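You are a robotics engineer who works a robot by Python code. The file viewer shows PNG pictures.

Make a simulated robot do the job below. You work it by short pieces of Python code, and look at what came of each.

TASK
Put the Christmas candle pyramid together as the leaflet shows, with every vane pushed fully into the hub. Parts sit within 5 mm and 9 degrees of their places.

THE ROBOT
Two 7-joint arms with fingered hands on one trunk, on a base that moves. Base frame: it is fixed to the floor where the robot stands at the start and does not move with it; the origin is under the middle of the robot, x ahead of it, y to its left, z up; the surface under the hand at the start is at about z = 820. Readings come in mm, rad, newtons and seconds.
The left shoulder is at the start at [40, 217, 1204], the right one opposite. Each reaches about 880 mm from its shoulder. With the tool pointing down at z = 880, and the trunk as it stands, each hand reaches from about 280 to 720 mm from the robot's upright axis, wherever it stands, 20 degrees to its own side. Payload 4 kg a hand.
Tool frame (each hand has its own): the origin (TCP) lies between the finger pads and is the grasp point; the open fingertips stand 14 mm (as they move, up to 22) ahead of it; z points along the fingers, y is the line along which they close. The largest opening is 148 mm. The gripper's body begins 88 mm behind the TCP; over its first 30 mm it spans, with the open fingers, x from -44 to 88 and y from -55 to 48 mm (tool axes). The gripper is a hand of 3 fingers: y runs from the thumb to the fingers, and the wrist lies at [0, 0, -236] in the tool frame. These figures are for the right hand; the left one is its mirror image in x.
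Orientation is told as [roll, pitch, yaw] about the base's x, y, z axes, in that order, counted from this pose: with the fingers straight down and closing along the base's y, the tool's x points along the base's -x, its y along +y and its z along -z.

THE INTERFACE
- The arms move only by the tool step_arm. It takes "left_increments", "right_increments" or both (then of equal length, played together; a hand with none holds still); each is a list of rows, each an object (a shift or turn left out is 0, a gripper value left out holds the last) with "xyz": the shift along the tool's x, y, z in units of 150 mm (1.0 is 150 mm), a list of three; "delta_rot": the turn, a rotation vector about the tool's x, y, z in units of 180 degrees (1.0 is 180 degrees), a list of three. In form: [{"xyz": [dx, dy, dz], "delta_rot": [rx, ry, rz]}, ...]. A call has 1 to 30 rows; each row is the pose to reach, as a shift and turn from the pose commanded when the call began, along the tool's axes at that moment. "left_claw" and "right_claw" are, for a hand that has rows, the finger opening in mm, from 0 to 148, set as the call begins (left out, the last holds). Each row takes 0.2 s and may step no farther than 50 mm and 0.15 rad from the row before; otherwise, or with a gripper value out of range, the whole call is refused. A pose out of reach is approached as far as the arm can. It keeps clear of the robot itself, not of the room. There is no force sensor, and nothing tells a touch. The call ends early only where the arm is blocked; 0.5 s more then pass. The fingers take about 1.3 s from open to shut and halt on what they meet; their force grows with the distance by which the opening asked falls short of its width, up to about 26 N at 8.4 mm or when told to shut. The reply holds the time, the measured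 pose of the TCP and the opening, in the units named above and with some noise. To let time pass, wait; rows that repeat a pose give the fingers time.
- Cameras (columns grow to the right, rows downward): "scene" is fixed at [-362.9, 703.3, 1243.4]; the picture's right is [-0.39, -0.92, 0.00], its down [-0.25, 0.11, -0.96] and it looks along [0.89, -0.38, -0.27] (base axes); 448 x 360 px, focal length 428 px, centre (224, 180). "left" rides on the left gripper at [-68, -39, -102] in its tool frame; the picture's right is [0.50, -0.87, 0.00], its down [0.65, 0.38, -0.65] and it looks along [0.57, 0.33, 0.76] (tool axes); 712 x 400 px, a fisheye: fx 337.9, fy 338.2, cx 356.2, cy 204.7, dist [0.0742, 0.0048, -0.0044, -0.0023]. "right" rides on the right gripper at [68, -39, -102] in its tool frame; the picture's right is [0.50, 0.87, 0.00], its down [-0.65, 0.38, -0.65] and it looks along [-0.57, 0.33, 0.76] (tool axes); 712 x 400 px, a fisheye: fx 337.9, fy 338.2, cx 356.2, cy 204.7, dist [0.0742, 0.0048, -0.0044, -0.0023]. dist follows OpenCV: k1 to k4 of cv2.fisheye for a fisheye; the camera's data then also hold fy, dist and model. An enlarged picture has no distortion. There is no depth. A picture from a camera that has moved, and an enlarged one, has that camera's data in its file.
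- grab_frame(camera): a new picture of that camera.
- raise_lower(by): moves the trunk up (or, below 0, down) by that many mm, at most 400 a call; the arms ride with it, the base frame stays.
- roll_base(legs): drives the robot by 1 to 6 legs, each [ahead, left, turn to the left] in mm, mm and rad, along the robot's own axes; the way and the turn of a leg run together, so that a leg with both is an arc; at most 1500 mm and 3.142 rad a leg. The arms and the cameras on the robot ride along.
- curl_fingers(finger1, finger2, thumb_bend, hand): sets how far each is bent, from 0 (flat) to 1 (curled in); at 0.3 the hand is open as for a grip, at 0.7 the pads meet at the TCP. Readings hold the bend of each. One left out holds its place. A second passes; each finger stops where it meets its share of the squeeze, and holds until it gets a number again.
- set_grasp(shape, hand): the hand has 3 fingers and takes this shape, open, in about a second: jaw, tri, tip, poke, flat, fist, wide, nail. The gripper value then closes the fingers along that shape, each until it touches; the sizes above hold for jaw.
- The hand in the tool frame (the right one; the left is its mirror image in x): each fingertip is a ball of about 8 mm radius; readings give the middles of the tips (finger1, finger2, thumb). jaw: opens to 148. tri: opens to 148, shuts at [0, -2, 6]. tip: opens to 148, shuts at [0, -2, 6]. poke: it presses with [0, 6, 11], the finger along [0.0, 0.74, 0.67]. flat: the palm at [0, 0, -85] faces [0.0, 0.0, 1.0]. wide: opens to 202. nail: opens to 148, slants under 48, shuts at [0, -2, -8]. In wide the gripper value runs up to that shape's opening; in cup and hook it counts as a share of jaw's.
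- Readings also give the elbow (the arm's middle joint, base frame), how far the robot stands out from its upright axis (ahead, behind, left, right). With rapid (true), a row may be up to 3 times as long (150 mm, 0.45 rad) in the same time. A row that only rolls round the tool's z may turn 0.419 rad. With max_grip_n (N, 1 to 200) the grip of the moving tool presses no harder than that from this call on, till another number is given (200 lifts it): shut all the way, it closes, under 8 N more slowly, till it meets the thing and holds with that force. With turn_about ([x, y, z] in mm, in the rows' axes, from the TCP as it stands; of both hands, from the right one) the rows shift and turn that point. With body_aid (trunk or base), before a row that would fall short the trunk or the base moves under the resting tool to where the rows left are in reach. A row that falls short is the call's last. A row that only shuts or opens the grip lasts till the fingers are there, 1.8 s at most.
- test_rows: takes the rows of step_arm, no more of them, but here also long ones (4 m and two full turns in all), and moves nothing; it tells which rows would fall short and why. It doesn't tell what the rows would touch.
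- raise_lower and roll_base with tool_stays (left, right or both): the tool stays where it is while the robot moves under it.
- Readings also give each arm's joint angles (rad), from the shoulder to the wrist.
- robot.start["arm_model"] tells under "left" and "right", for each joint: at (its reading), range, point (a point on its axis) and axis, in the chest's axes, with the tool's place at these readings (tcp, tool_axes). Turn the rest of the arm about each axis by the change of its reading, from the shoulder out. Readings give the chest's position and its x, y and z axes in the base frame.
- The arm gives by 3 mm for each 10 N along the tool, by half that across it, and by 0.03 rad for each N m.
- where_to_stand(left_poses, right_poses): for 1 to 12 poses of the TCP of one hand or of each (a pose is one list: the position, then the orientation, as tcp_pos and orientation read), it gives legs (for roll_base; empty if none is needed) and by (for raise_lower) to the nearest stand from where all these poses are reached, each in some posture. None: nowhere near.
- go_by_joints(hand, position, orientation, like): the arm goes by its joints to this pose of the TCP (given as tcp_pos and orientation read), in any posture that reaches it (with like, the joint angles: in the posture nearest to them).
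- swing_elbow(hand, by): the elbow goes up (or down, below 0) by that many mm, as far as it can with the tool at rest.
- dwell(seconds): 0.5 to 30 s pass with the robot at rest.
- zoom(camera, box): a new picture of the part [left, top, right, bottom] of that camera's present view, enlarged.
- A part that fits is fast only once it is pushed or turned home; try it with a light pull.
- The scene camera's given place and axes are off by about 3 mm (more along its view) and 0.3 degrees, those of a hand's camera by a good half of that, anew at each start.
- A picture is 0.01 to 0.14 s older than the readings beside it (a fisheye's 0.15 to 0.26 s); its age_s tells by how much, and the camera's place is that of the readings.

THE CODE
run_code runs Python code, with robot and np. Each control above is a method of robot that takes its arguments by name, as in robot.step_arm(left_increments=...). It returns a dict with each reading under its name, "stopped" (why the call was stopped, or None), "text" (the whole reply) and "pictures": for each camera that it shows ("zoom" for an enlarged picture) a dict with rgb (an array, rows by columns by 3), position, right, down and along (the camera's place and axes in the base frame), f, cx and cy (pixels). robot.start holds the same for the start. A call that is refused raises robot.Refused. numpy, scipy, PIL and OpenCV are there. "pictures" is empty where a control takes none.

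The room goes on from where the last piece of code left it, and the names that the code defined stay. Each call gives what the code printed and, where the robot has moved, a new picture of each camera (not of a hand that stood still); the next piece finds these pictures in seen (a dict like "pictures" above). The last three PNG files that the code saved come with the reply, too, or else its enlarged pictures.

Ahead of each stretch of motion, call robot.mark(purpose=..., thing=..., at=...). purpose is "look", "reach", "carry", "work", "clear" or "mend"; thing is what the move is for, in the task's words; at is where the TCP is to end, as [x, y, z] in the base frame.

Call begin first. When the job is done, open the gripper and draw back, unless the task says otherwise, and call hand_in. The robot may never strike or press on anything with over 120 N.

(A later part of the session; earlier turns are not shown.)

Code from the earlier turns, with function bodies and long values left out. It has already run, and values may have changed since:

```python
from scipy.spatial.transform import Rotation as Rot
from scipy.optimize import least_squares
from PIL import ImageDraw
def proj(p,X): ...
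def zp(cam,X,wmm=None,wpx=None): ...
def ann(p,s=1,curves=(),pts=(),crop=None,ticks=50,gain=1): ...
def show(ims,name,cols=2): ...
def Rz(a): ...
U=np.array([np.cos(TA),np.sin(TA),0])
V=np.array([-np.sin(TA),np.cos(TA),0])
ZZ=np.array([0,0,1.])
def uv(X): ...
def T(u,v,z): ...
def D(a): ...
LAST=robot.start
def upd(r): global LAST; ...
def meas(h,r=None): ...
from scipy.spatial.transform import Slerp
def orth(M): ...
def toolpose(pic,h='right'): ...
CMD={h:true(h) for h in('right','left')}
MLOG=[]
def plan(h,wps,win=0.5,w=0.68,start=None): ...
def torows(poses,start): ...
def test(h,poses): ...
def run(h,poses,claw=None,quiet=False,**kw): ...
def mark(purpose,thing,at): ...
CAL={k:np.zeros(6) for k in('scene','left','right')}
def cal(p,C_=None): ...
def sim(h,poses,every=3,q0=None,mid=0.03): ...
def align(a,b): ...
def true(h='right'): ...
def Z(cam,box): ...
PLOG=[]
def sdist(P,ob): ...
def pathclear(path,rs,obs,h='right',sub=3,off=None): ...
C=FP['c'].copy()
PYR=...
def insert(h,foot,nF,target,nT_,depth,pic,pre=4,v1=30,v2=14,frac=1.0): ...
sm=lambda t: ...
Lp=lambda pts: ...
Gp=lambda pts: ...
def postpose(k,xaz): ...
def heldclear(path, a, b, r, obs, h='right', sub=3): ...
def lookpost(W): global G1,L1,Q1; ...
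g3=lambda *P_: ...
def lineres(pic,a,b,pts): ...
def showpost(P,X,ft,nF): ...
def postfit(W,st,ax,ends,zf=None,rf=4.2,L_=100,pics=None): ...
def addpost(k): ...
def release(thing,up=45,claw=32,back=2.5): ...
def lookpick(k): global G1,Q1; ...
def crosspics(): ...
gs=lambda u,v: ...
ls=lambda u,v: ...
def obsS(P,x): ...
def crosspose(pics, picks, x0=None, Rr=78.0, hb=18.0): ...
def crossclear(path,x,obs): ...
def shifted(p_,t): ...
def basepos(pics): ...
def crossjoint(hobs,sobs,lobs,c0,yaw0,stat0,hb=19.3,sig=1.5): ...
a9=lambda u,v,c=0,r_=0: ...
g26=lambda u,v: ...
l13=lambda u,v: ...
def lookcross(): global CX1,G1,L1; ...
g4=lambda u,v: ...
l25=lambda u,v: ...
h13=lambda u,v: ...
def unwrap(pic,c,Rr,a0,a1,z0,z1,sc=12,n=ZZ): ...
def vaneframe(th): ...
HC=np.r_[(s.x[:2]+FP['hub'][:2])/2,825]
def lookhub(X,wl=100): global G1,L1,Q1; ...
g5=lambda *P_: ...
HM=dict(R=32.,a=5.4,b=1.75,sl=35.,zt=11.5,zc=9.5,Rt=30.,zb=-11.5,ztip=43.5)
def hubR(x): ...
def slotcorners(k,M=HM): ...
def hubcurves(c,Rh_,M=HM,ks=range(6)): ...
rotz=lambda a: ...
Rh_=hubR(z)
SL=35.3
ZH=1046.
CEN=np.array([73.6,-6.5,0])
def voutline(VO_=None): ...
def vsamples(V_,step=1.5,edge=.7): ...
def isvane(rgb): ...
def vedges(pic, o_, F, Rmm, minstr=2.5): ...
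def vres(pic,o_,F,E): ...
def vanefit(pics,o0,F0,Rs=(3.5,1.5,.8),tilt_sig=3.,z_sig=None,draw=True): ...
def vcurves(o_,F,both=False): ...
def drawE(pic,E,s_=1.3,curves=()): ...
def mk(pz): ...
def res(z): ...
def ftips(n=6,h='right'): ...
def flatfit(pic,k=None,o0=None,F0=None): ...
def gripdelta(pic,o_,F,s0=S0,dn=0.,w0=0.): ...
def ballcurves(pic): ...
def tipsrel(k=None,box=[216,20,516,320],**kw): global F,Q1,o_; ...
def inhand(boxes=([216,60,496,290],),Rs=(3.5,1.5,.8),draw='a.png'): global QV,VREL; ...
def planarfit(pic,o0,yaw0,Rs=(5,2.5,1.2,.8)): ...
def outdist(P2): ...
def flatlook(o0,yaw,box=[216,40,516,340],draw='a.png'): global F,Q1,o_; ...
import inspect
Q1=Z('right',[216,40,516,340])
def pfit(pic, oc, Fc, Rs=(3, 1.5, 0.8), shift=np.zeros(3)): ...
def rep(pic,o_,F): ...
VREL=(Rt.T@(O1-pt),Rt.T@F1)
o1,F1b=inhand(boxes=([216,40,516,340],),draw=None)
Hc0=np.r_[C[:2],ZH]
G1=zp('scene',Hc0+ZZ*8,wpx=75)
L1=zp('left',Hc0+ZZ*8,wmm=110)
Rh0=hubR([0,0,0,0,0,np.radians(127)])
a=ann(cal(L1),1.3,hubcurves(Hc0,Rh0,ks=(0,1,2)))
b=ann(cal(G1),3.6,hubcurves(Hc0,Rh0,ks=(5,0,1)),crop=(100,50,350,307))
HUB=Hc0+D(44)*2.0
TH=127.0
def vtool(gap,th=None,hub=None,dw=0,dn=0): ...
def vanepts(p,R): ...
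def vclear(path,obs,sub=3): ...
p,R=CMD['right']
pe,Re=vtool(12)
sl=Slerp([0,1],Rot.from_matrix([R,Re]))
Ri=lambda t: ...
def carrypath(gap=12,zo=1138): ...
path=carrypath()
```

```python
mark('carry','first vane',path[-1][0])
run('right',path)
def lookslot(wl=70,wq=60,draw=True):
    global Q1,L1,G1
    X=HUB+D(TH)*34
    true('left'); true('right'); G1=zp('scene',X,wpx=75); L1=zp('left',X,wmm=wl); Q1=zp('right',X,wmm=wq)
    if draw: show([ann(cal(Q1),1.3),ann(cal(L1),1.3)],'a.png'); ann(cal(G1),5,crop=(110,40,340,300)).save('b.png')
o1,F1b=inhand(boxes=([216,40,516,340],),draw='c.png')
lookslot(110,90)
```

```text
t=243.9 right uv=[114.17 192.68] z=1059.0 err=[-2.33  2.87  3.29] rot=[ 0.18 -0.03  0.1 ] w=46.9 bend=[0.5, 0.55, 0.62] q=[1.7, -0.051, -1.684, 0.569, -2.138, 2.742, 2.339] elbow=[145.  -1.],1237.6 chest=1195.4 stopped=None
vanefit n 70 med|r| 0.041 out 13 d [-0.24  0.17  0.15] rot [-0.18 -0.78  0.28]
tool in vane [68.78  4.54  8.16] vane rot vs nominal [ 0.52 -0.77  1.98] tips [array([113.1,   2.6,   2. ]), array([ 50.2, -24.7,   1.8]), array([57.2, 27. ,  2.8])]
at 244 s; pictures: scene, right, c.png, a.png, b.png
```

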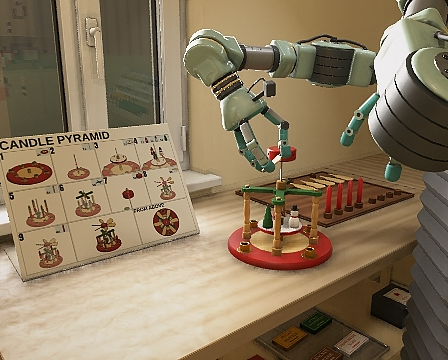

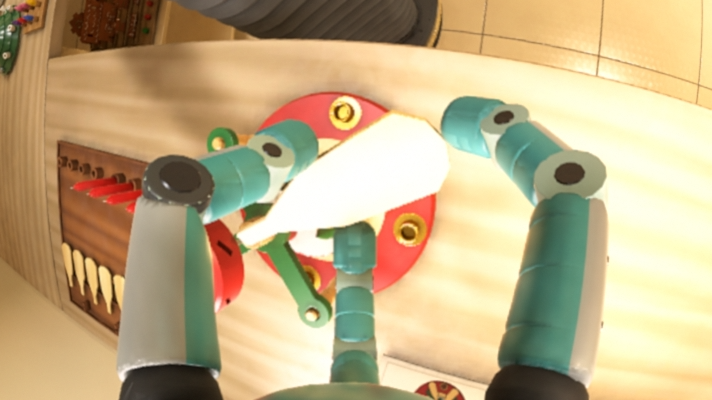

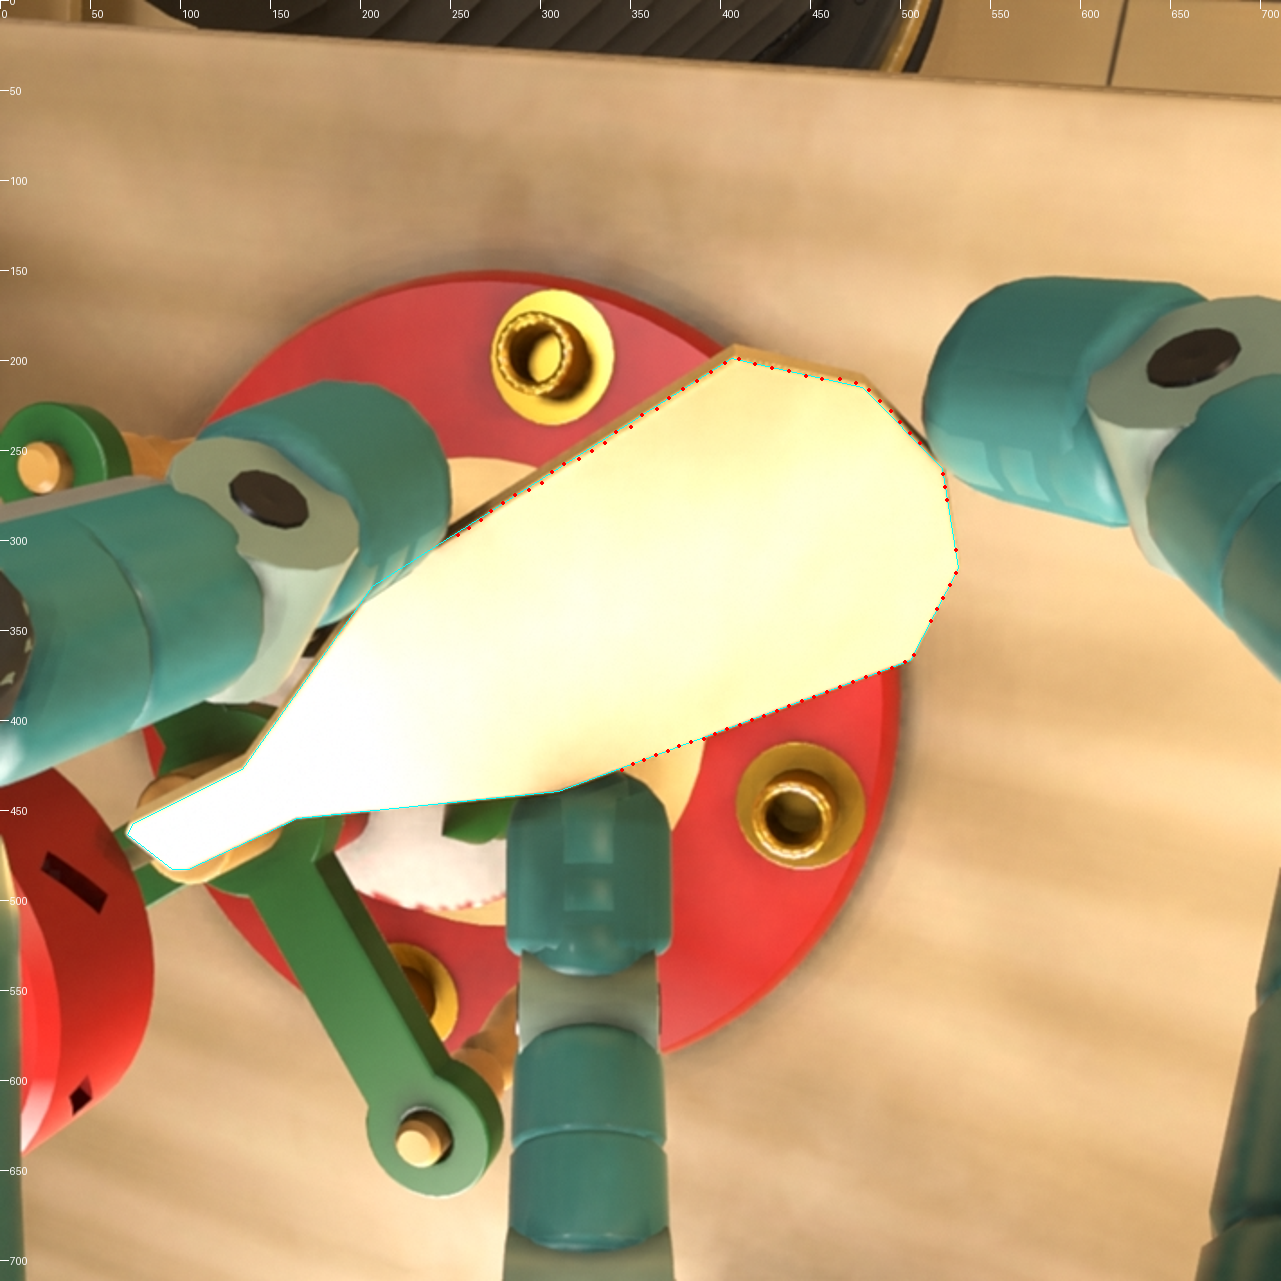

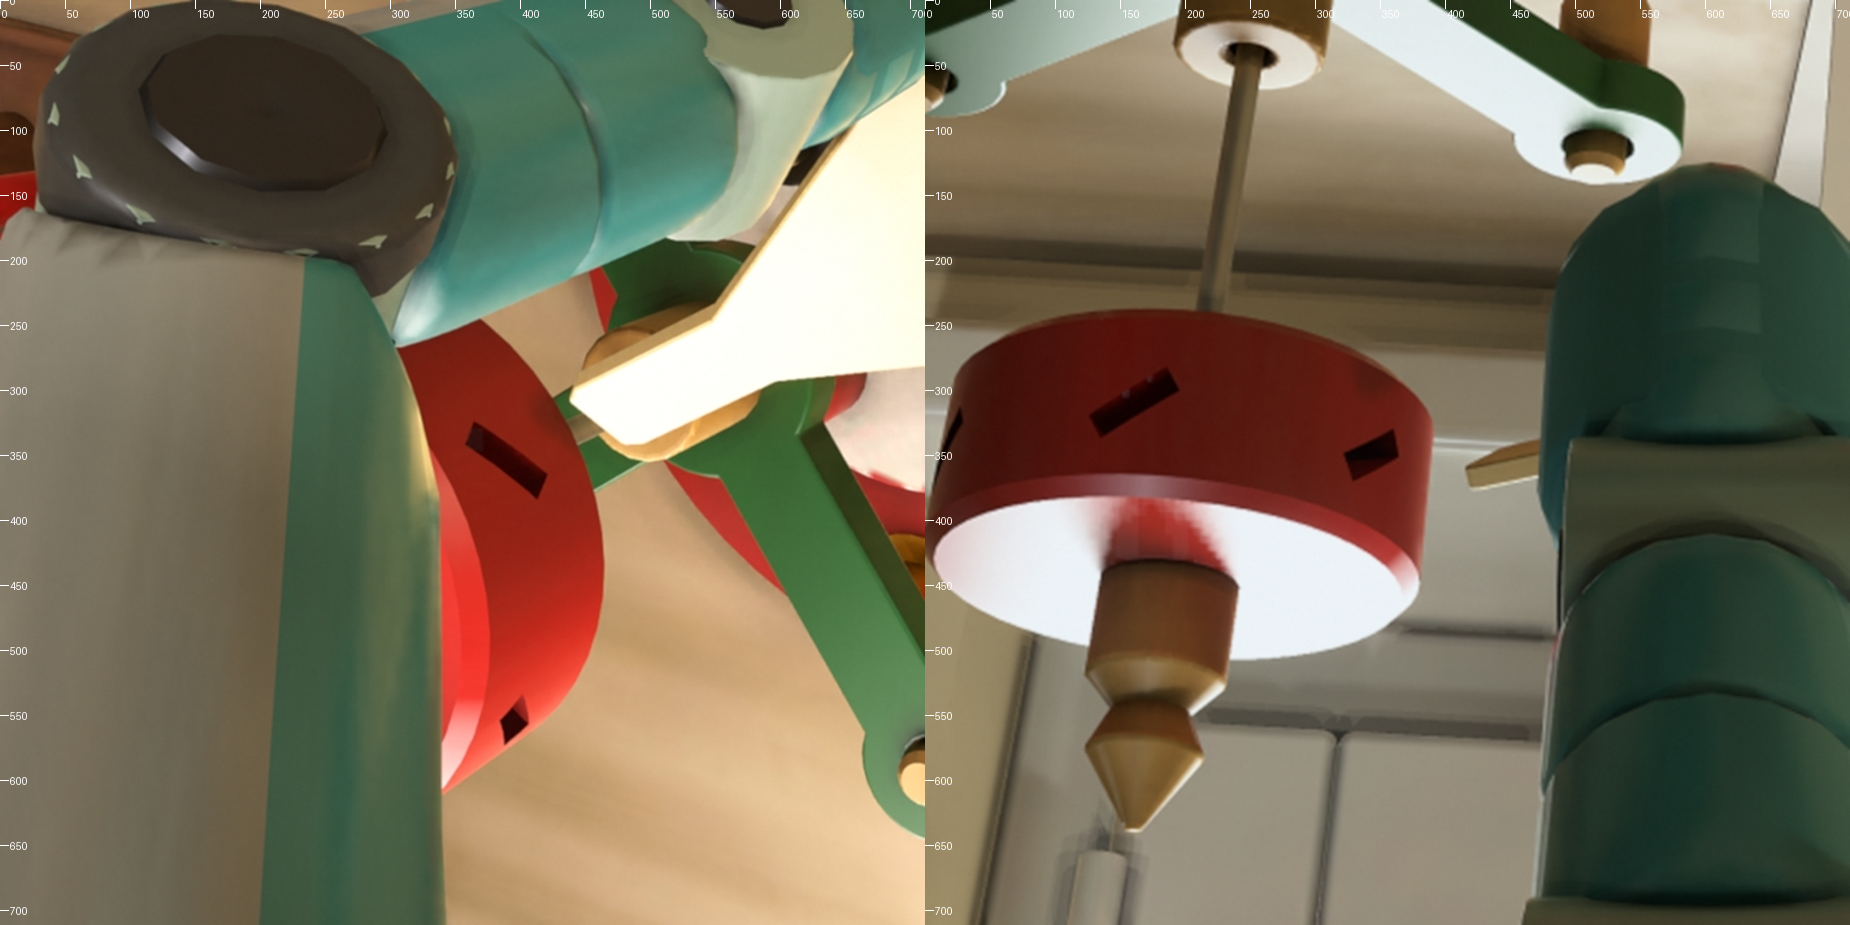

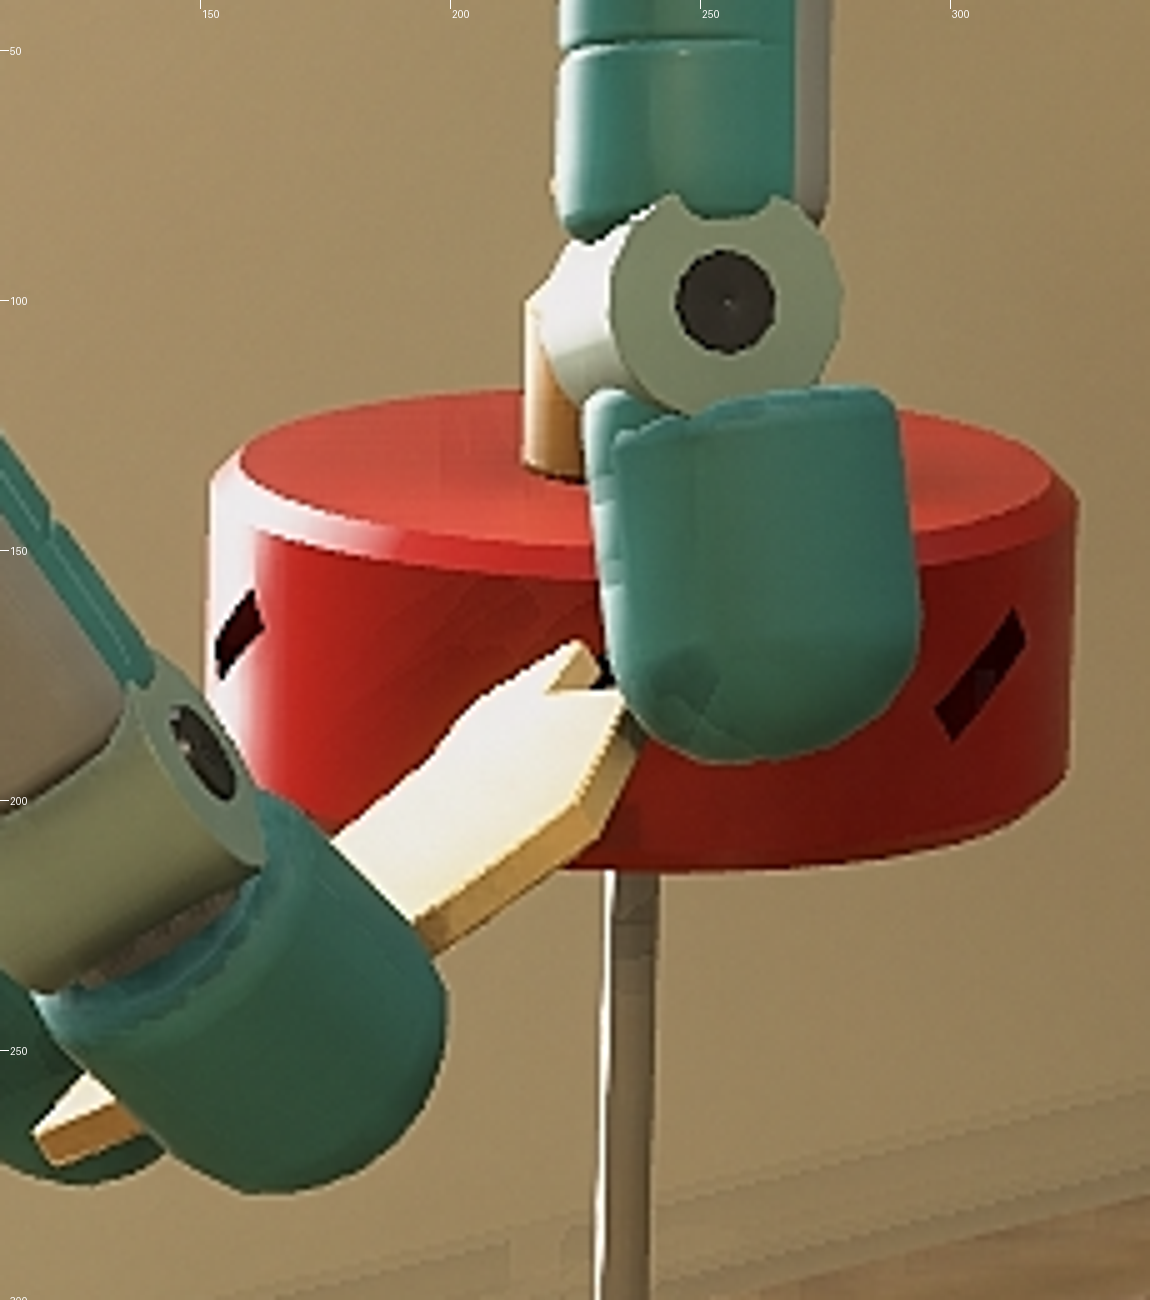

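```python
def tabcurves(o,F,smax=20):
    P2=np.array([[smax,5],[1.8,5],[0,3.9],[0,-3.9],[1.8,-5],[smax,-5]]); cv=[o+np.c_[P2,np.full(6,z)]@F.T for z in (1.5,-1.5)]
    cv+=[o+np.array([[*q_,1.5],[*q_,-1.5]])@F.T for q_ in P2[1:5]]; return cv
def slotloop(hub,th,n=8):
    s_=np.radians(HM['sl']); a,b=HM['a'],HM['b']; cs=np.array([(-a,b),(a,b),(a,-b),(-a,-b),(-a,b)]); pts=np.concatenate([np.linspace(cs[i],cs[i+1],n) for i in range(4)])
    t=pts[:,0]*np.cos(s_)-pts[:,1]*np.sin(s_); z=pts[:,0]*np.sin(s_)+pts[:,1]*np.cos(s_)
    return hub+np.outer(np.sqrt(32**2-t*t),D(th))+np.outer(t,D(th+90))+np.outer(z,ZZ)
Lf=Z('left',[0,0,712,400])
X=HUB+D(TH)*38
L1=cal(zp('left',X,wpx=119)); Q1=cal(zp('right',X,wpx=119))
pt,Rt=toolpose(Z('right',[216,40,516,340])); ov,Fv=pt+Rt@VREL[0],Rt@VREL[1]
cv=tabcurves(ov,Fv)+[slotloop(HUB,TH),slotloop(HUB,TH+60),slotloop(HUB,TH-60)]
u,v=proj(L1,X)[0]; u=int(u);v=int(v)
show([ann(Q1,1.3,cv),ann(L1,3.1,cv,crop=(u-150,v-150,u+150,v+150))],'a.png'); ann(Lf,1.5).save('b.png')
print(vaneframe(TH).T@(ov-HUB)-[32,0,0], np.degrees(Rot.from_matrix(vaneframe(TH).T@Fv).as_rotvec()), LAST['left_bend'])
```

```text
[15.55  0.33  2.31] [-0.33 -0.83  0.46] [0.3, 0.3, 0.3]
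at 244 s; pictures: a.png, b.png
```

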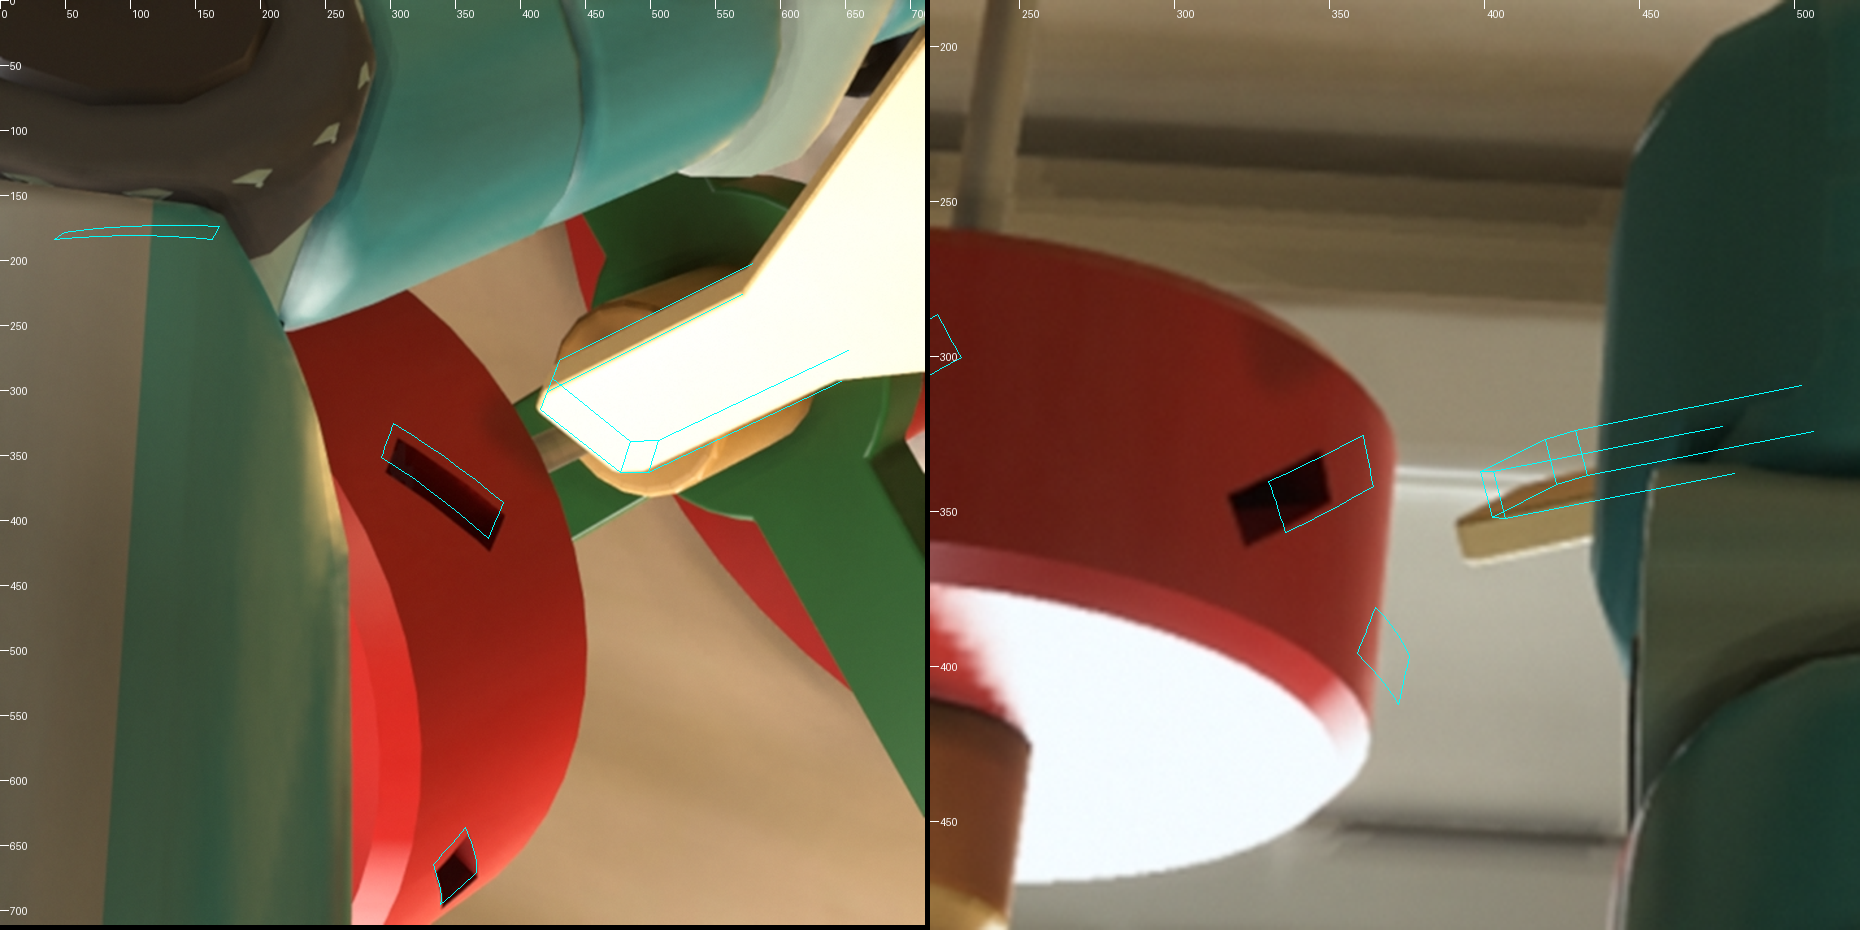

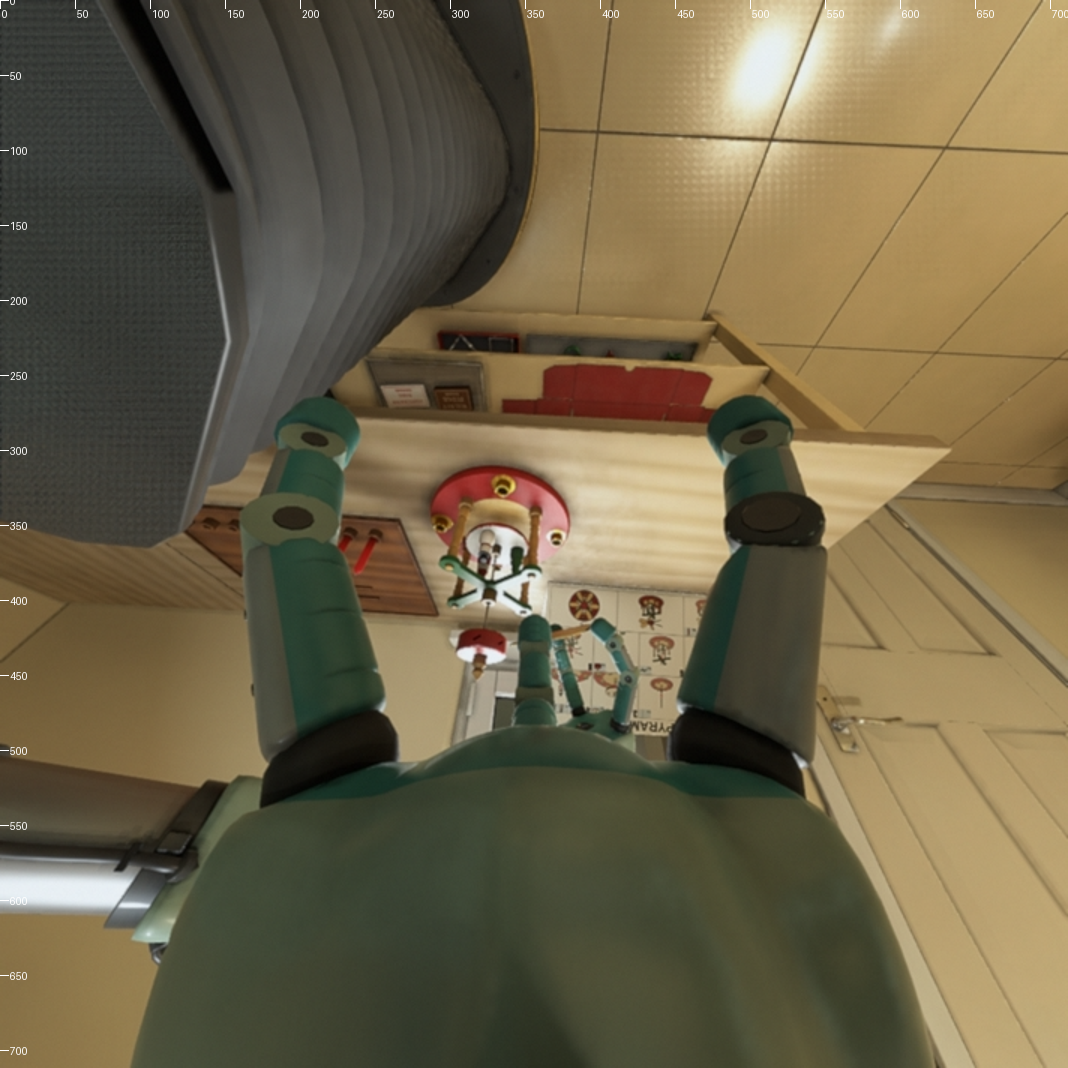

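```python
from scipy.ndimage import gaussian_filter, map_coordinates
def gimg(pic):
    if '_g' not in pic: pic['_g']=gaussian_filter(pic['rgb'].astype(float),(0.8,0.8,0))
    return pic['_g']
def segsamp(A_,B_,step,m=0.4):
    A_,B_=np.array(A_,float),np.array(B_,float); L_=np.linalg.norm(B_-A_); n=max(int((L_-2*m)/step)+1,2); t=np.linspace(m,L_-m,n)/L_
    return A_+np.outer(t,B_-A_),np.tile((B_-A_)/L_,(n,1))
def cat(ss): return np.concatenate([s[0] for s in ss]),np.concatenate([s[1] for s in ss])
def slotsamp(k):
    s_=np.radians(HM['sl']); a,b=HM['a'],HM['b']; cs=np.array([(-a,b),(a,b),(a,-b),(-a,-b),(-a,b)])
    P2,T2=cat([segsamp(cs[i],cs[i+1],0.7,0.6) for i in range(4)])
    def m3(P2):
        t=P2[:,0]*np.cos(s_)-P2[:,1]*np.sin(s_); z=P2[:,0]*np.sin(s_)+P2[:,1]*np.cos(s_); return np.c_[np.sqrt(32**2-t*t),t,z]@rotz(60*k).T
    P3=m3(P2); T3=m3(P2+T2*.01)-P3; return P3,T3/np.linalg.norm(T3,axis=1)[:,None]
def tabsamp(cam,smin=0):
    t=1.5
    if cam=='right':
        ss=[segsamp([1.8,5,t],[20,5,t],1.),segsamp([1.8,-5,t],[20,-5,t],1.),segsamp([0,-3.9,t],[0,3.9,t],.6),segsamp([0,3.9,t],[1.8,5,t],.6),segsamp([0,-3.9,t],[1.8,-5,t],.6),
            segsamp([20,5,t],[50,18,t],2.,1),segsamp([20,-5,t],[50,-18,t],2.,1)]
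    else:
        ss=[segsamp([1.8,5,t],[20,5,t],.7),segsamp([1.8,5,-t],[20,5,-t],.7),segsamp([1.8,-5,-t],[20,-5,-t],.7),segsamp([0,3.9,t],[0,3.9,-t],.4,.6),segsamp([0,3.9,-t],[0,-3.9,-t],.8,.8),
            segsamp([20,5,t],[50,18,t],2.,1),segsamp([20,5,-t],[50,18,-t],2.,1)]
    P3,T3=cat(ss); k=P3[:,0]>=smin; return P3[k],T3[k]
def outersamp(cam):
    t=1.5
    if cam=='right':
        V_=voutline(); return cat([segsamp([*V_[i],t],[*V_[i+1],t],2.5,1) for i in range(len(V_)-1) if min(V_[i][0],V_[i+1][0])>=49])
    return cat([segsamp([50,18,z],[94,21,z],2.,1) for z in (t,-t)]+[segsamp([50,-18,-t],[94,-21,-t],2.,1)])
def pn(pic,X,Tn):
    a=proj(pic,X); b=proj(pic,X+Tn*.1); d=b-a; d/=np.linalg.norm(d,axis=1)[:,None]; return a,np.c_[-d[:,1],d[:,0]]
def gmag(pic):
    if '_gx' not in pic:
        G=gimg(pic); pic['_gy'],pic['_gx']=np.gradient(G,axis=(0,1))
    return pic['_gx'],pic['_gy']
def edgescore(pic,a,n):
    gx,gy=gmag(pic); c=[a[:,1]-.5,a[:,0]-.5]
    m=np.sqrt(sum((map_coordinates(gx[:,:,k],c,order=1)*n[:,0]+map_coordinates(gy[:,:,k],c,order=1)*n[:,1])**2 for k in range(3)))
    return np.sqrt(np.minimum(m,25)).sum()
def coarse(pic,a,n,R,st=1.5):
    best=(-1,None)
    for dx in np.arange(-R,R+.1,st):
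        for dy in np.arange(-R,R+.1,st):
            s=edgescore(pic,a+[dx,dy],n)
            if s>best[0]: best=(s,np.array([dx,dy]))
    return best[1]
def snapE(pic,a,n,R,minstr=2.5):
    G=gimg(pic); t=np.arange(-R,R+.01,.25); P=a[:,None,:]+t[None,:,None]*n[:,None,:]-.5
    ok=(P.min((1,2))>2)&(P[:,:,0].max(1)<G.shape[1]-3)&(P[:,:,1].max(1)<G.shape[0]-3)
    pr=np.array([map_coordinates(G[:,:,c],[P[:,:,1],P[:,:,0]],order=1,mode='nearest') for c in range(3)])
    ok&=~((pr[1]>pr[0]+6)&(pr[2]>pr[0]-4)).any(1)     # teal finger
    m=np.linalg.norm(np.gradient(pr,.25,axis=2),axis=0); i=m.argmax(1); mx=m.max(1); ok&=(mx>minstr)&(i>0)&(i<len(t)-1)
    w=np.maximum(m-.6*mx[:,None],0)*(np.abs(np.arange(len(t))[None]-i[:,None])<=8); d=(w*t).sum(1)/np.maximum(w.sum(1),1e-9)
    return a+n*d[:,None],ok
def renorm(pic,ref,h):
    p1,R1=toolpose(pic,h); p0,R0=toolpose(ref,h); q=dict(pic); M=R0@R1.T
    q['position']=p0+M@(np.array(pic['position'])-p1)
    for k in ('right','down','along'): q[k]=M@np.array(pic[k])
    return q
def rotcam(pic,rv):
    q=dict(pic); M=Rot.from_rotvec(rv).as_matrix()
    for k in ('right','down','along'): q[k]=M@np.array(pic[k])
    return q
LROT=np.zeros(3); HTILT=np.zeros(2)
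def slotfit(draw=True,Rc=(8,16),smin=0,upd_=True,ks_r=(0,-1),ks_l=(0,1)):
    global HUB,TH,LROT,VREL,HTILT,SF
    true('left'); true('right'); X=HUB+D(TH)*36
    Qw=Z('right',[216,40,516,340]); pt,Rt=toolpose(Qw); ov,Fv=pt+Rt@VREL[0],Rt@VREL[1]
    Qz=cal(renorm(zp('right',X,wpx=119),Qw,'right')); Qw=cal(Qw); L0=zp('left',X+D(TH)*20,wpx=125); Lz=cal(L0)
    x0=np.zeros(15); F0=vaneframe(TH); H0=HUB.copy(); TH0=TH
    def st(x):
        Rh=Rot.from_rotvec([*(HTILT+np.radians(x[4:6])),0]).as_matrix()@np.c_[D(TH0+x[3]),D(TH0+x[3]+90),ZZ]
        Fx=Fv@Rot.from_rotvec(np.radians(x[9:12])).as_matrix(); ox=ov+Fv@x[6:9]+(Fv-Fx)@[65,0,0]
        return H0+x[:3],Rh,ox,Fx,rotcam(Lz,LROT+np.radians(x[12:15]))
    items=[('h','Qz',*slotsamp(k)) for k in ks_r]+[('h','L',*slotsamp(k)) for k in ks_l]+[('v','Qz',*tabsamp('right',smin)),('v','L',*tabsamp('left',smin)),('v','Qw',*outersamp('right')),('v','L',*outersamp('left'))]
    gimg(Lz);gmag(Lz)
    def world(it,S_):
        c,Rh,ox,Fx,Lx=S_; pic={'Qz':Qz,'Qw':Qw,'L':Lx}[it[1]]
        return (pic,c+it[2]@Rh.T,it[3]@Rh.T) if it[0]=='h' else (pic,ox+it[2]@Fx.T,it[3]@Fx.T)
    x=x0
    for stage,Rp in enumerate((2.5,3,2.2)):
        S_=st(x); Es=[]; shl=np.zeros(2)
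        for j,it in enumerate(items):
            pic,Xw,Tw=world(it,S_); a,n=pn(pic,Xw,Tw)
            if stage==0:
                if it[0]=='h': a=a+coarse(pic,a,n,Rc[1] if it[1]=='L' else Rc[1]*1.3)
                elif it[1]=='L' and j==len(items)-3: shl=coarse(pic,a,n,Rc[1]); a=a+shl
                elif it[1]=='L': a=a+shl+coarse(pic,a+shl,n,4,1)
                else: a=a+coarse(pic,a,n,Rc[0] if it[1]=='Qz' else 3,1)
            e,ok=snapE(pic,a,n,Rp); Es.append((e[ok],n[ok],ok))
        def res(x,parts=False):
            S_=st(x); r=[]
            for it,(e,n,ok) in zip(items,Es):
                pic,Xw,_=world(it,S_); r.append(((proj(pic,Xw[ok])-e)*n).sum(1)/(.6 if it[1]!='Qz' else 1.0) if ok.any() else np.zeros(0))
            if parts: return r
            return np.concatenate(r+[x[:3]/[3,3,1.5],x[3:4]/4,x[4:6]/.5,x[6:9]/[.4,.4,.4],x[9:12]/[1.,.5,.4],x[12:15]/.3])
        s=least_squares(res,x,loss='cauchy' if stage else 'soft_l1'); x=s.x
    c,Rh,ox,Fx,Lx=st(x); s_=np.radians(SL); Fs=Rh@np.array([[1,0,0],[0,np.cos(s_),-np.sin(s_)],[0,np.sin(s_),np.cos(s_)]])
    d=Fs.T@(ox-c)-[32,0,0]; rv=np.degrees(Rot.from_matrix(Fs.T@Fx).as_rotvec())
    print('n/med px',[(len(r),float(np.median(np.abs(r)).round(2)) if len(r) else 0) for r in res(x,True)]); print('x',x.round(2))
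    print(f'TAB gap {d[0]:.2f} w {d[1]:.2f} n {d[2]:.2f} rot(roll,pitch,yaw) {rv.round(2)} hub uv {uv(c).round(2)} z {c[2]:.2f} th {TH0+x[3]:.2f} tilt {np.degrees(HTILT)+x[4:6]}')
    SF=dict(c=c,Rh=Rh,o=ox,F=Fx,Fs=Fs,d=d,rv=rv,pt=pt,Rt=Rt,L=Lx,Qz=Qz,Qw=Qw)
    if upd_: HUB=c; TH=TH0+x[3]; LROT=LROT+np.radians(x[12:15]); VREL=(Rt.T@(ox-pt),Rt.T@Fx)
    if draw:
        cv=tabcurves(ox,Fx)+[slotloop(np.zeros(3),60*k)@np.array([D(0),D(90),ZZ]).T@Rh.T+c for k in (0,1,-1)]+vcurves(ox,Fx,True)
        ims=[]
        for key,pic,s,hw in(('Qz',Qz,2.2,190),('L',Lx,3.8,110)):
            u,v=proj(pic,c+Rh[:,0]*36)[0].astype(int); cr=(u-hw,v-hw,u+hw,v+hw); im=ann(pic,s,cv if draw!='raw' else [],crop=cr); dr=ImageDraw.Draw(im)
            if draw!='raw':
              for it,(e,n,ok) in zip(items,Es):
                if it[1]==key:
                    for q_ in (e-cr[:2])*s: dr.ellipse([q_[0]-1,q_[1]-1,q_[0]+1,q_[1]+1],fill=(0,255,0))
            ims.append(im)
        show(ims,'a.png')
    return d,rv
from PIL import ImageDraw
VREL0=VREL; HUB0=HUB.copy()
slotfit(upd_=False)
```

```text
n/med px [(36, 0.39), (36, 0.52), (36, 0.24), (35, 0.3), (68, 0.27), (34, 0.62), (50, 0.56), (30, 0.91)]
x [ 2.32 -0.71 -1.8  -0.35 -0.73 -0.04  0.09  0.09  0.12  0.25  0.23 -0.3   0.    0.33  0.24]
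TAB gap 17.85 w 3.06 n 3.79 rot(roll,pitch,yaw) [-0.62 -0.8   0.73] hub uv [184.66  97.71] z 1044.20 th 126.65 tilt [-0.73 -0.04]
at 244 s; pictures: a.png
```

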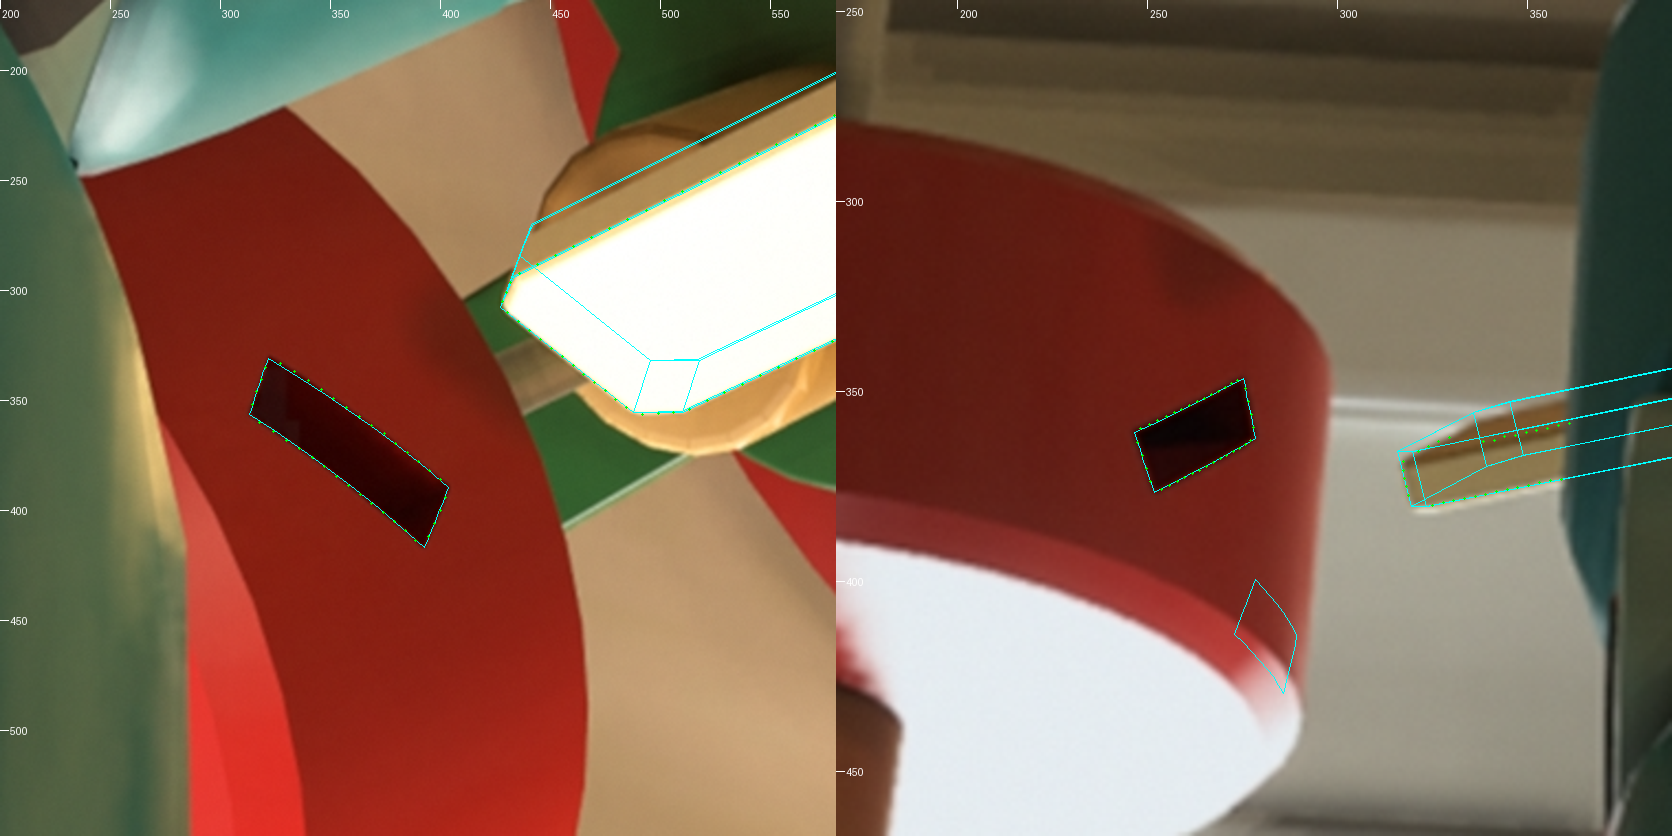

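```python
def tabpose(gap,w=0,n=0,rot=1.):
    dR=Rot.from_rotvec(Rot.from_matrix(SF['Fs']@SF['F'].T).as_rotvec()*rot).as_matrix(); on=SF['c']+SF['Fs']@[32+gap,w,n]
    ptn=on+dR@(SF['pt']-SF['o']); p,R=CMD['right']; return p+ptn-SF['pt'],dR@R
slotfit(draw=False)
pn_,Rn_=tabpose(4.5,0,-0.2); pm_,_=tabpose(9,0,-0.2)
mark('carry','first vane',pn_)
run('right',plan('right',[(pm_,Rn_,25),(pn_,Rn_,14)],win=0.3))
slotfit(draw='raw',upd_=False)
```

```text
n/med px [(36, 0.57), (36, 0.56), (36, 0.27), (35, 0.31), (68, 0.19), (34, 1.05), (51, 0.64), (37, 0.4)]
x [ 2.73 -0.97 -2.4  -0.28 -0.47 -0.15  0.12 -0.02  0.01  0.4   0.4  -0.46  0.16  0.42  0.13]
TAB gap 18.36 w 3.43 n 4.32 rot(roll,pitch,yaw) [-0.21 -0.6   0.46] hub uv [185.    97.36] z 1043.60 th 126.72 tilt [-0.47 -0.15]
t=246.2 right uv=[122.36 177.68] z=1051.4 err=[-1.54 -1.16  2.2 ] rot=[0.15 0.13 0.13] w=46.9 bend=[0.5, 0.55, 0.62] q=[1.677, 0.017, -1.637, 0.682, -2.145, 2.709, 2.419] elbow=[165. -16.],1233.6 chest=1195.4 stopped=None
n/med px [(28, 0.55), (19, 0.66), (20, 2.22), (36, 0.5), (74, 0.26), (84, 0.44), (51, 0.52), (25, 0.14)]
x [ 1.19 -2.36 -0.42 -2.05 -2.9   1.03 -0.   -0.04 -0.05 -0.03  0.01 -0.02 -0.01 -0.11 -0.18]
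TAB gap 3.50 w 1.80 n -2.16 rot(roll,pitch,yaw) [-2.53  0.57  2.01] hub uv [185.56  94.78] z 1043.17 th 124.66 tilt [-2.9   1.03]
at 246 s; pictures: scene, right, a.png
```

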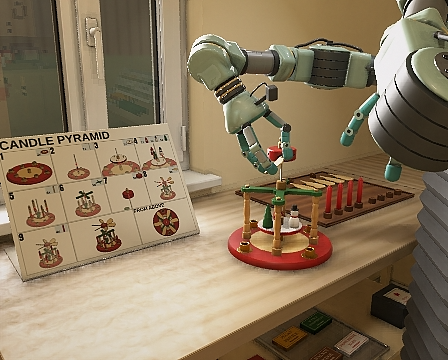

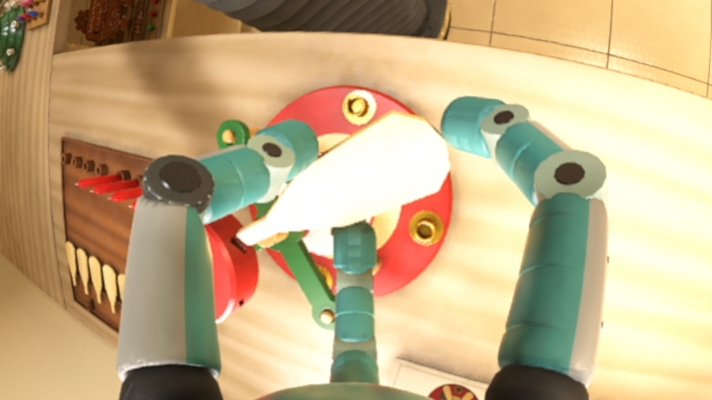

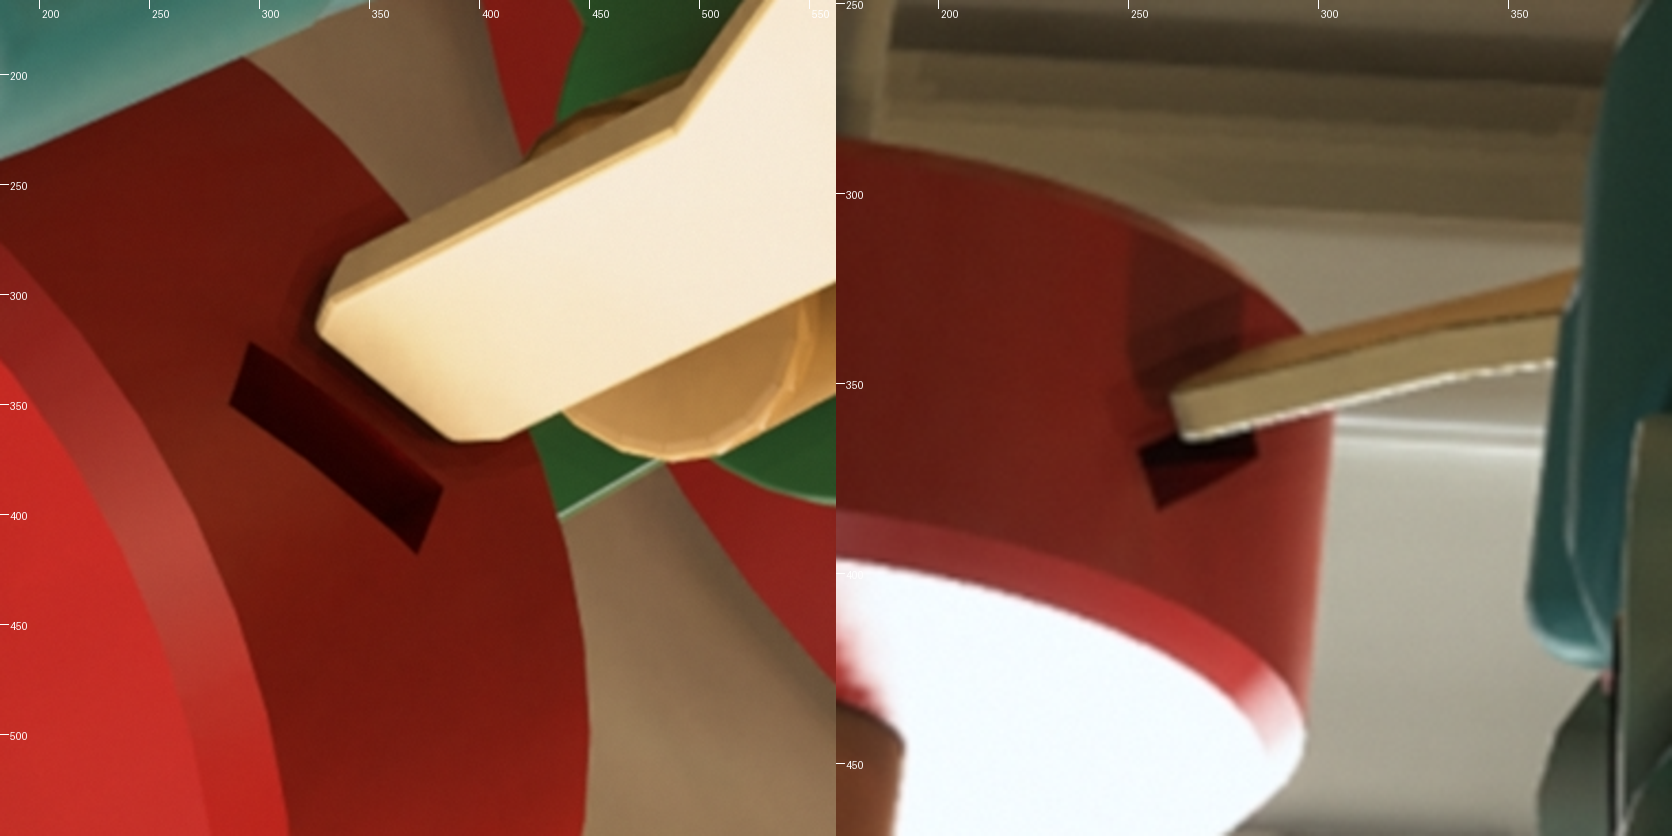

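```python
print({k:v for k,v in LAST.items() if k not in('pictures','text')})
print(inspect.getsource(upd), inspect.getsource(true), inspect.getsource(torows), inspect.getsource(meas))
for e in PLOG[-14:]:
    print(e[1],uv(e[2]).round(1),e[2][2].round(1),'err uvz',np.r_[(e[4]-e[2])@U,(e[4]-e[2])@V,(e[4]-e[2])[2]].round(2))
print(len(MLOG),type(MLOG[-1]))
```

```text
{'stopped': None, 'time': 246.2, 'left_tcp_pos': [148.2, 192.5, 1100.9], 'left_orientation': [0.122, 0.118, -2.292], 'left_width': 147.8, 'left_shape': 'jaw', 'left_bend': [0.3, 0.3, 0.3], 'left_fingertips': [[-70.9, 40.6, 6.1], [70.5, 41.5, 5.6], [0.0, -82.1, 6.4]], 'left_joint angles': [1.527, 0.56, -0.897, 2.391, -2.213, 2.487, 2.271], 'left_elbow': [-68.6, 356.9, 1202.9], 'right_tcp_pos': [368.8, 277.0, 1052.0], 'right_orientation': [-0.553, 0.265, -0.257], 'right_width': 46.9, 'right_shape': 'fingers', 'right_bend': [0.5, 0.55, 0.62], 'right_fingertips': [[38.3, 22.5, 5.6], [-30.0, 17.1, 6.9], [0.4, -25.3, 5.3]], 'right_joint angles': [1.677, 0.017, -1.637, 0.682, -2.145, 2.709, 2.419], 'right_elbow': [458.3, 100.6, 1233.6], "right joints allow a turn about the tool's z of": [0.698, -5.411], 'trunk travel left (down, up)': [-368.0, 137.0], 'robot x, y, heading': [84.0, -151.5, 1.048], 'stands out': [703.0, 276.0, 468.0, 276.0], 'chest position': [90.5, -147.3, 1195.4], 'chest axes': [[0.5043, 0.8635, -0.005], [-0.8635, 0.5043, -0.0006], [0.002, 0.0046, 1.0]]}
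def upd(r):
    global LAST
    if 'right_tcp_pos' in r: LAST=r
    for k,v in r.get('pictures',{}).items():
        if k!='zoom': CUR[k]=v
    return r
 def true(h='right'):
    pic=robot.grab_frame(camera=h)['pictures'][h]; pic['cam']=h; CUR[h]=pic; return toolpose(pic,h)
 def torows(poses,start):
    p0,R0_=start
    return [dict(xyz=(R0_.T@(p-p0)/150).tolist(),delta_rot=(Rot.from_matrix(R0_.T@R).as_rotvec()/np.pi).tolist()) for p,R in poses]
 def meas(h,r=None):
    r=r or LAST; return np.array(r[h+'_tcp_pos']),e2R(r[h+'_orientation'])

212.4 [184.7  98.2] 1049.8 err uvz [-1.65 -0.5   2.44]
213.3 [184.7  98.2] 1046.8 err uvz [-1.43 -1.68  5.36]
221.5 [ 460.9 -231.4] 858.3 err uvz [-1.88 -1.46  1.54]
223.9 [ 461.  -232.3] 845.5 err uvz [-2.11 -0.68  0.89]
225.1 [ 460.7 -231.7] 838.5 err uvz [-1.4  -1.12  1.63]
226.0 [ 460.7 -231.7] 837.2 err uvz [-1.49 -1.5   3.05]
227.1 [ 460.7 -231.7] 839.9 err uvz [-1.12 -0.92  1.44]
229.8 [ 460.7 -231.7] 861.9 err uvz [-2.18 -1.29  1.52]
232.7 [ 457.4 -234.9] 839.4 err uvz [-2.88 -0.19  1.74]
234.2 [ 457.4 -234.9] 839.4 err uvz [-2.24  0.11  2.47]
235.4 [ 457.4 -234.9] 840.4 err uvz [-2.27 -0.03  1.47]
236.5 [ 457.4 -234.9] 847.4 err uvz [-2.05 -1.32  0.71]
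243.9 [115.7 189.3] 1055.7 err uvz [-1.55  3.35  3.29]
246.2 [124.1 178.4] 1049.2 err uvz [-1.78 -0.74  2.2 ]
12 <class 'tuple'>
at 246 s; pictures: none, as the robot has not moved
```

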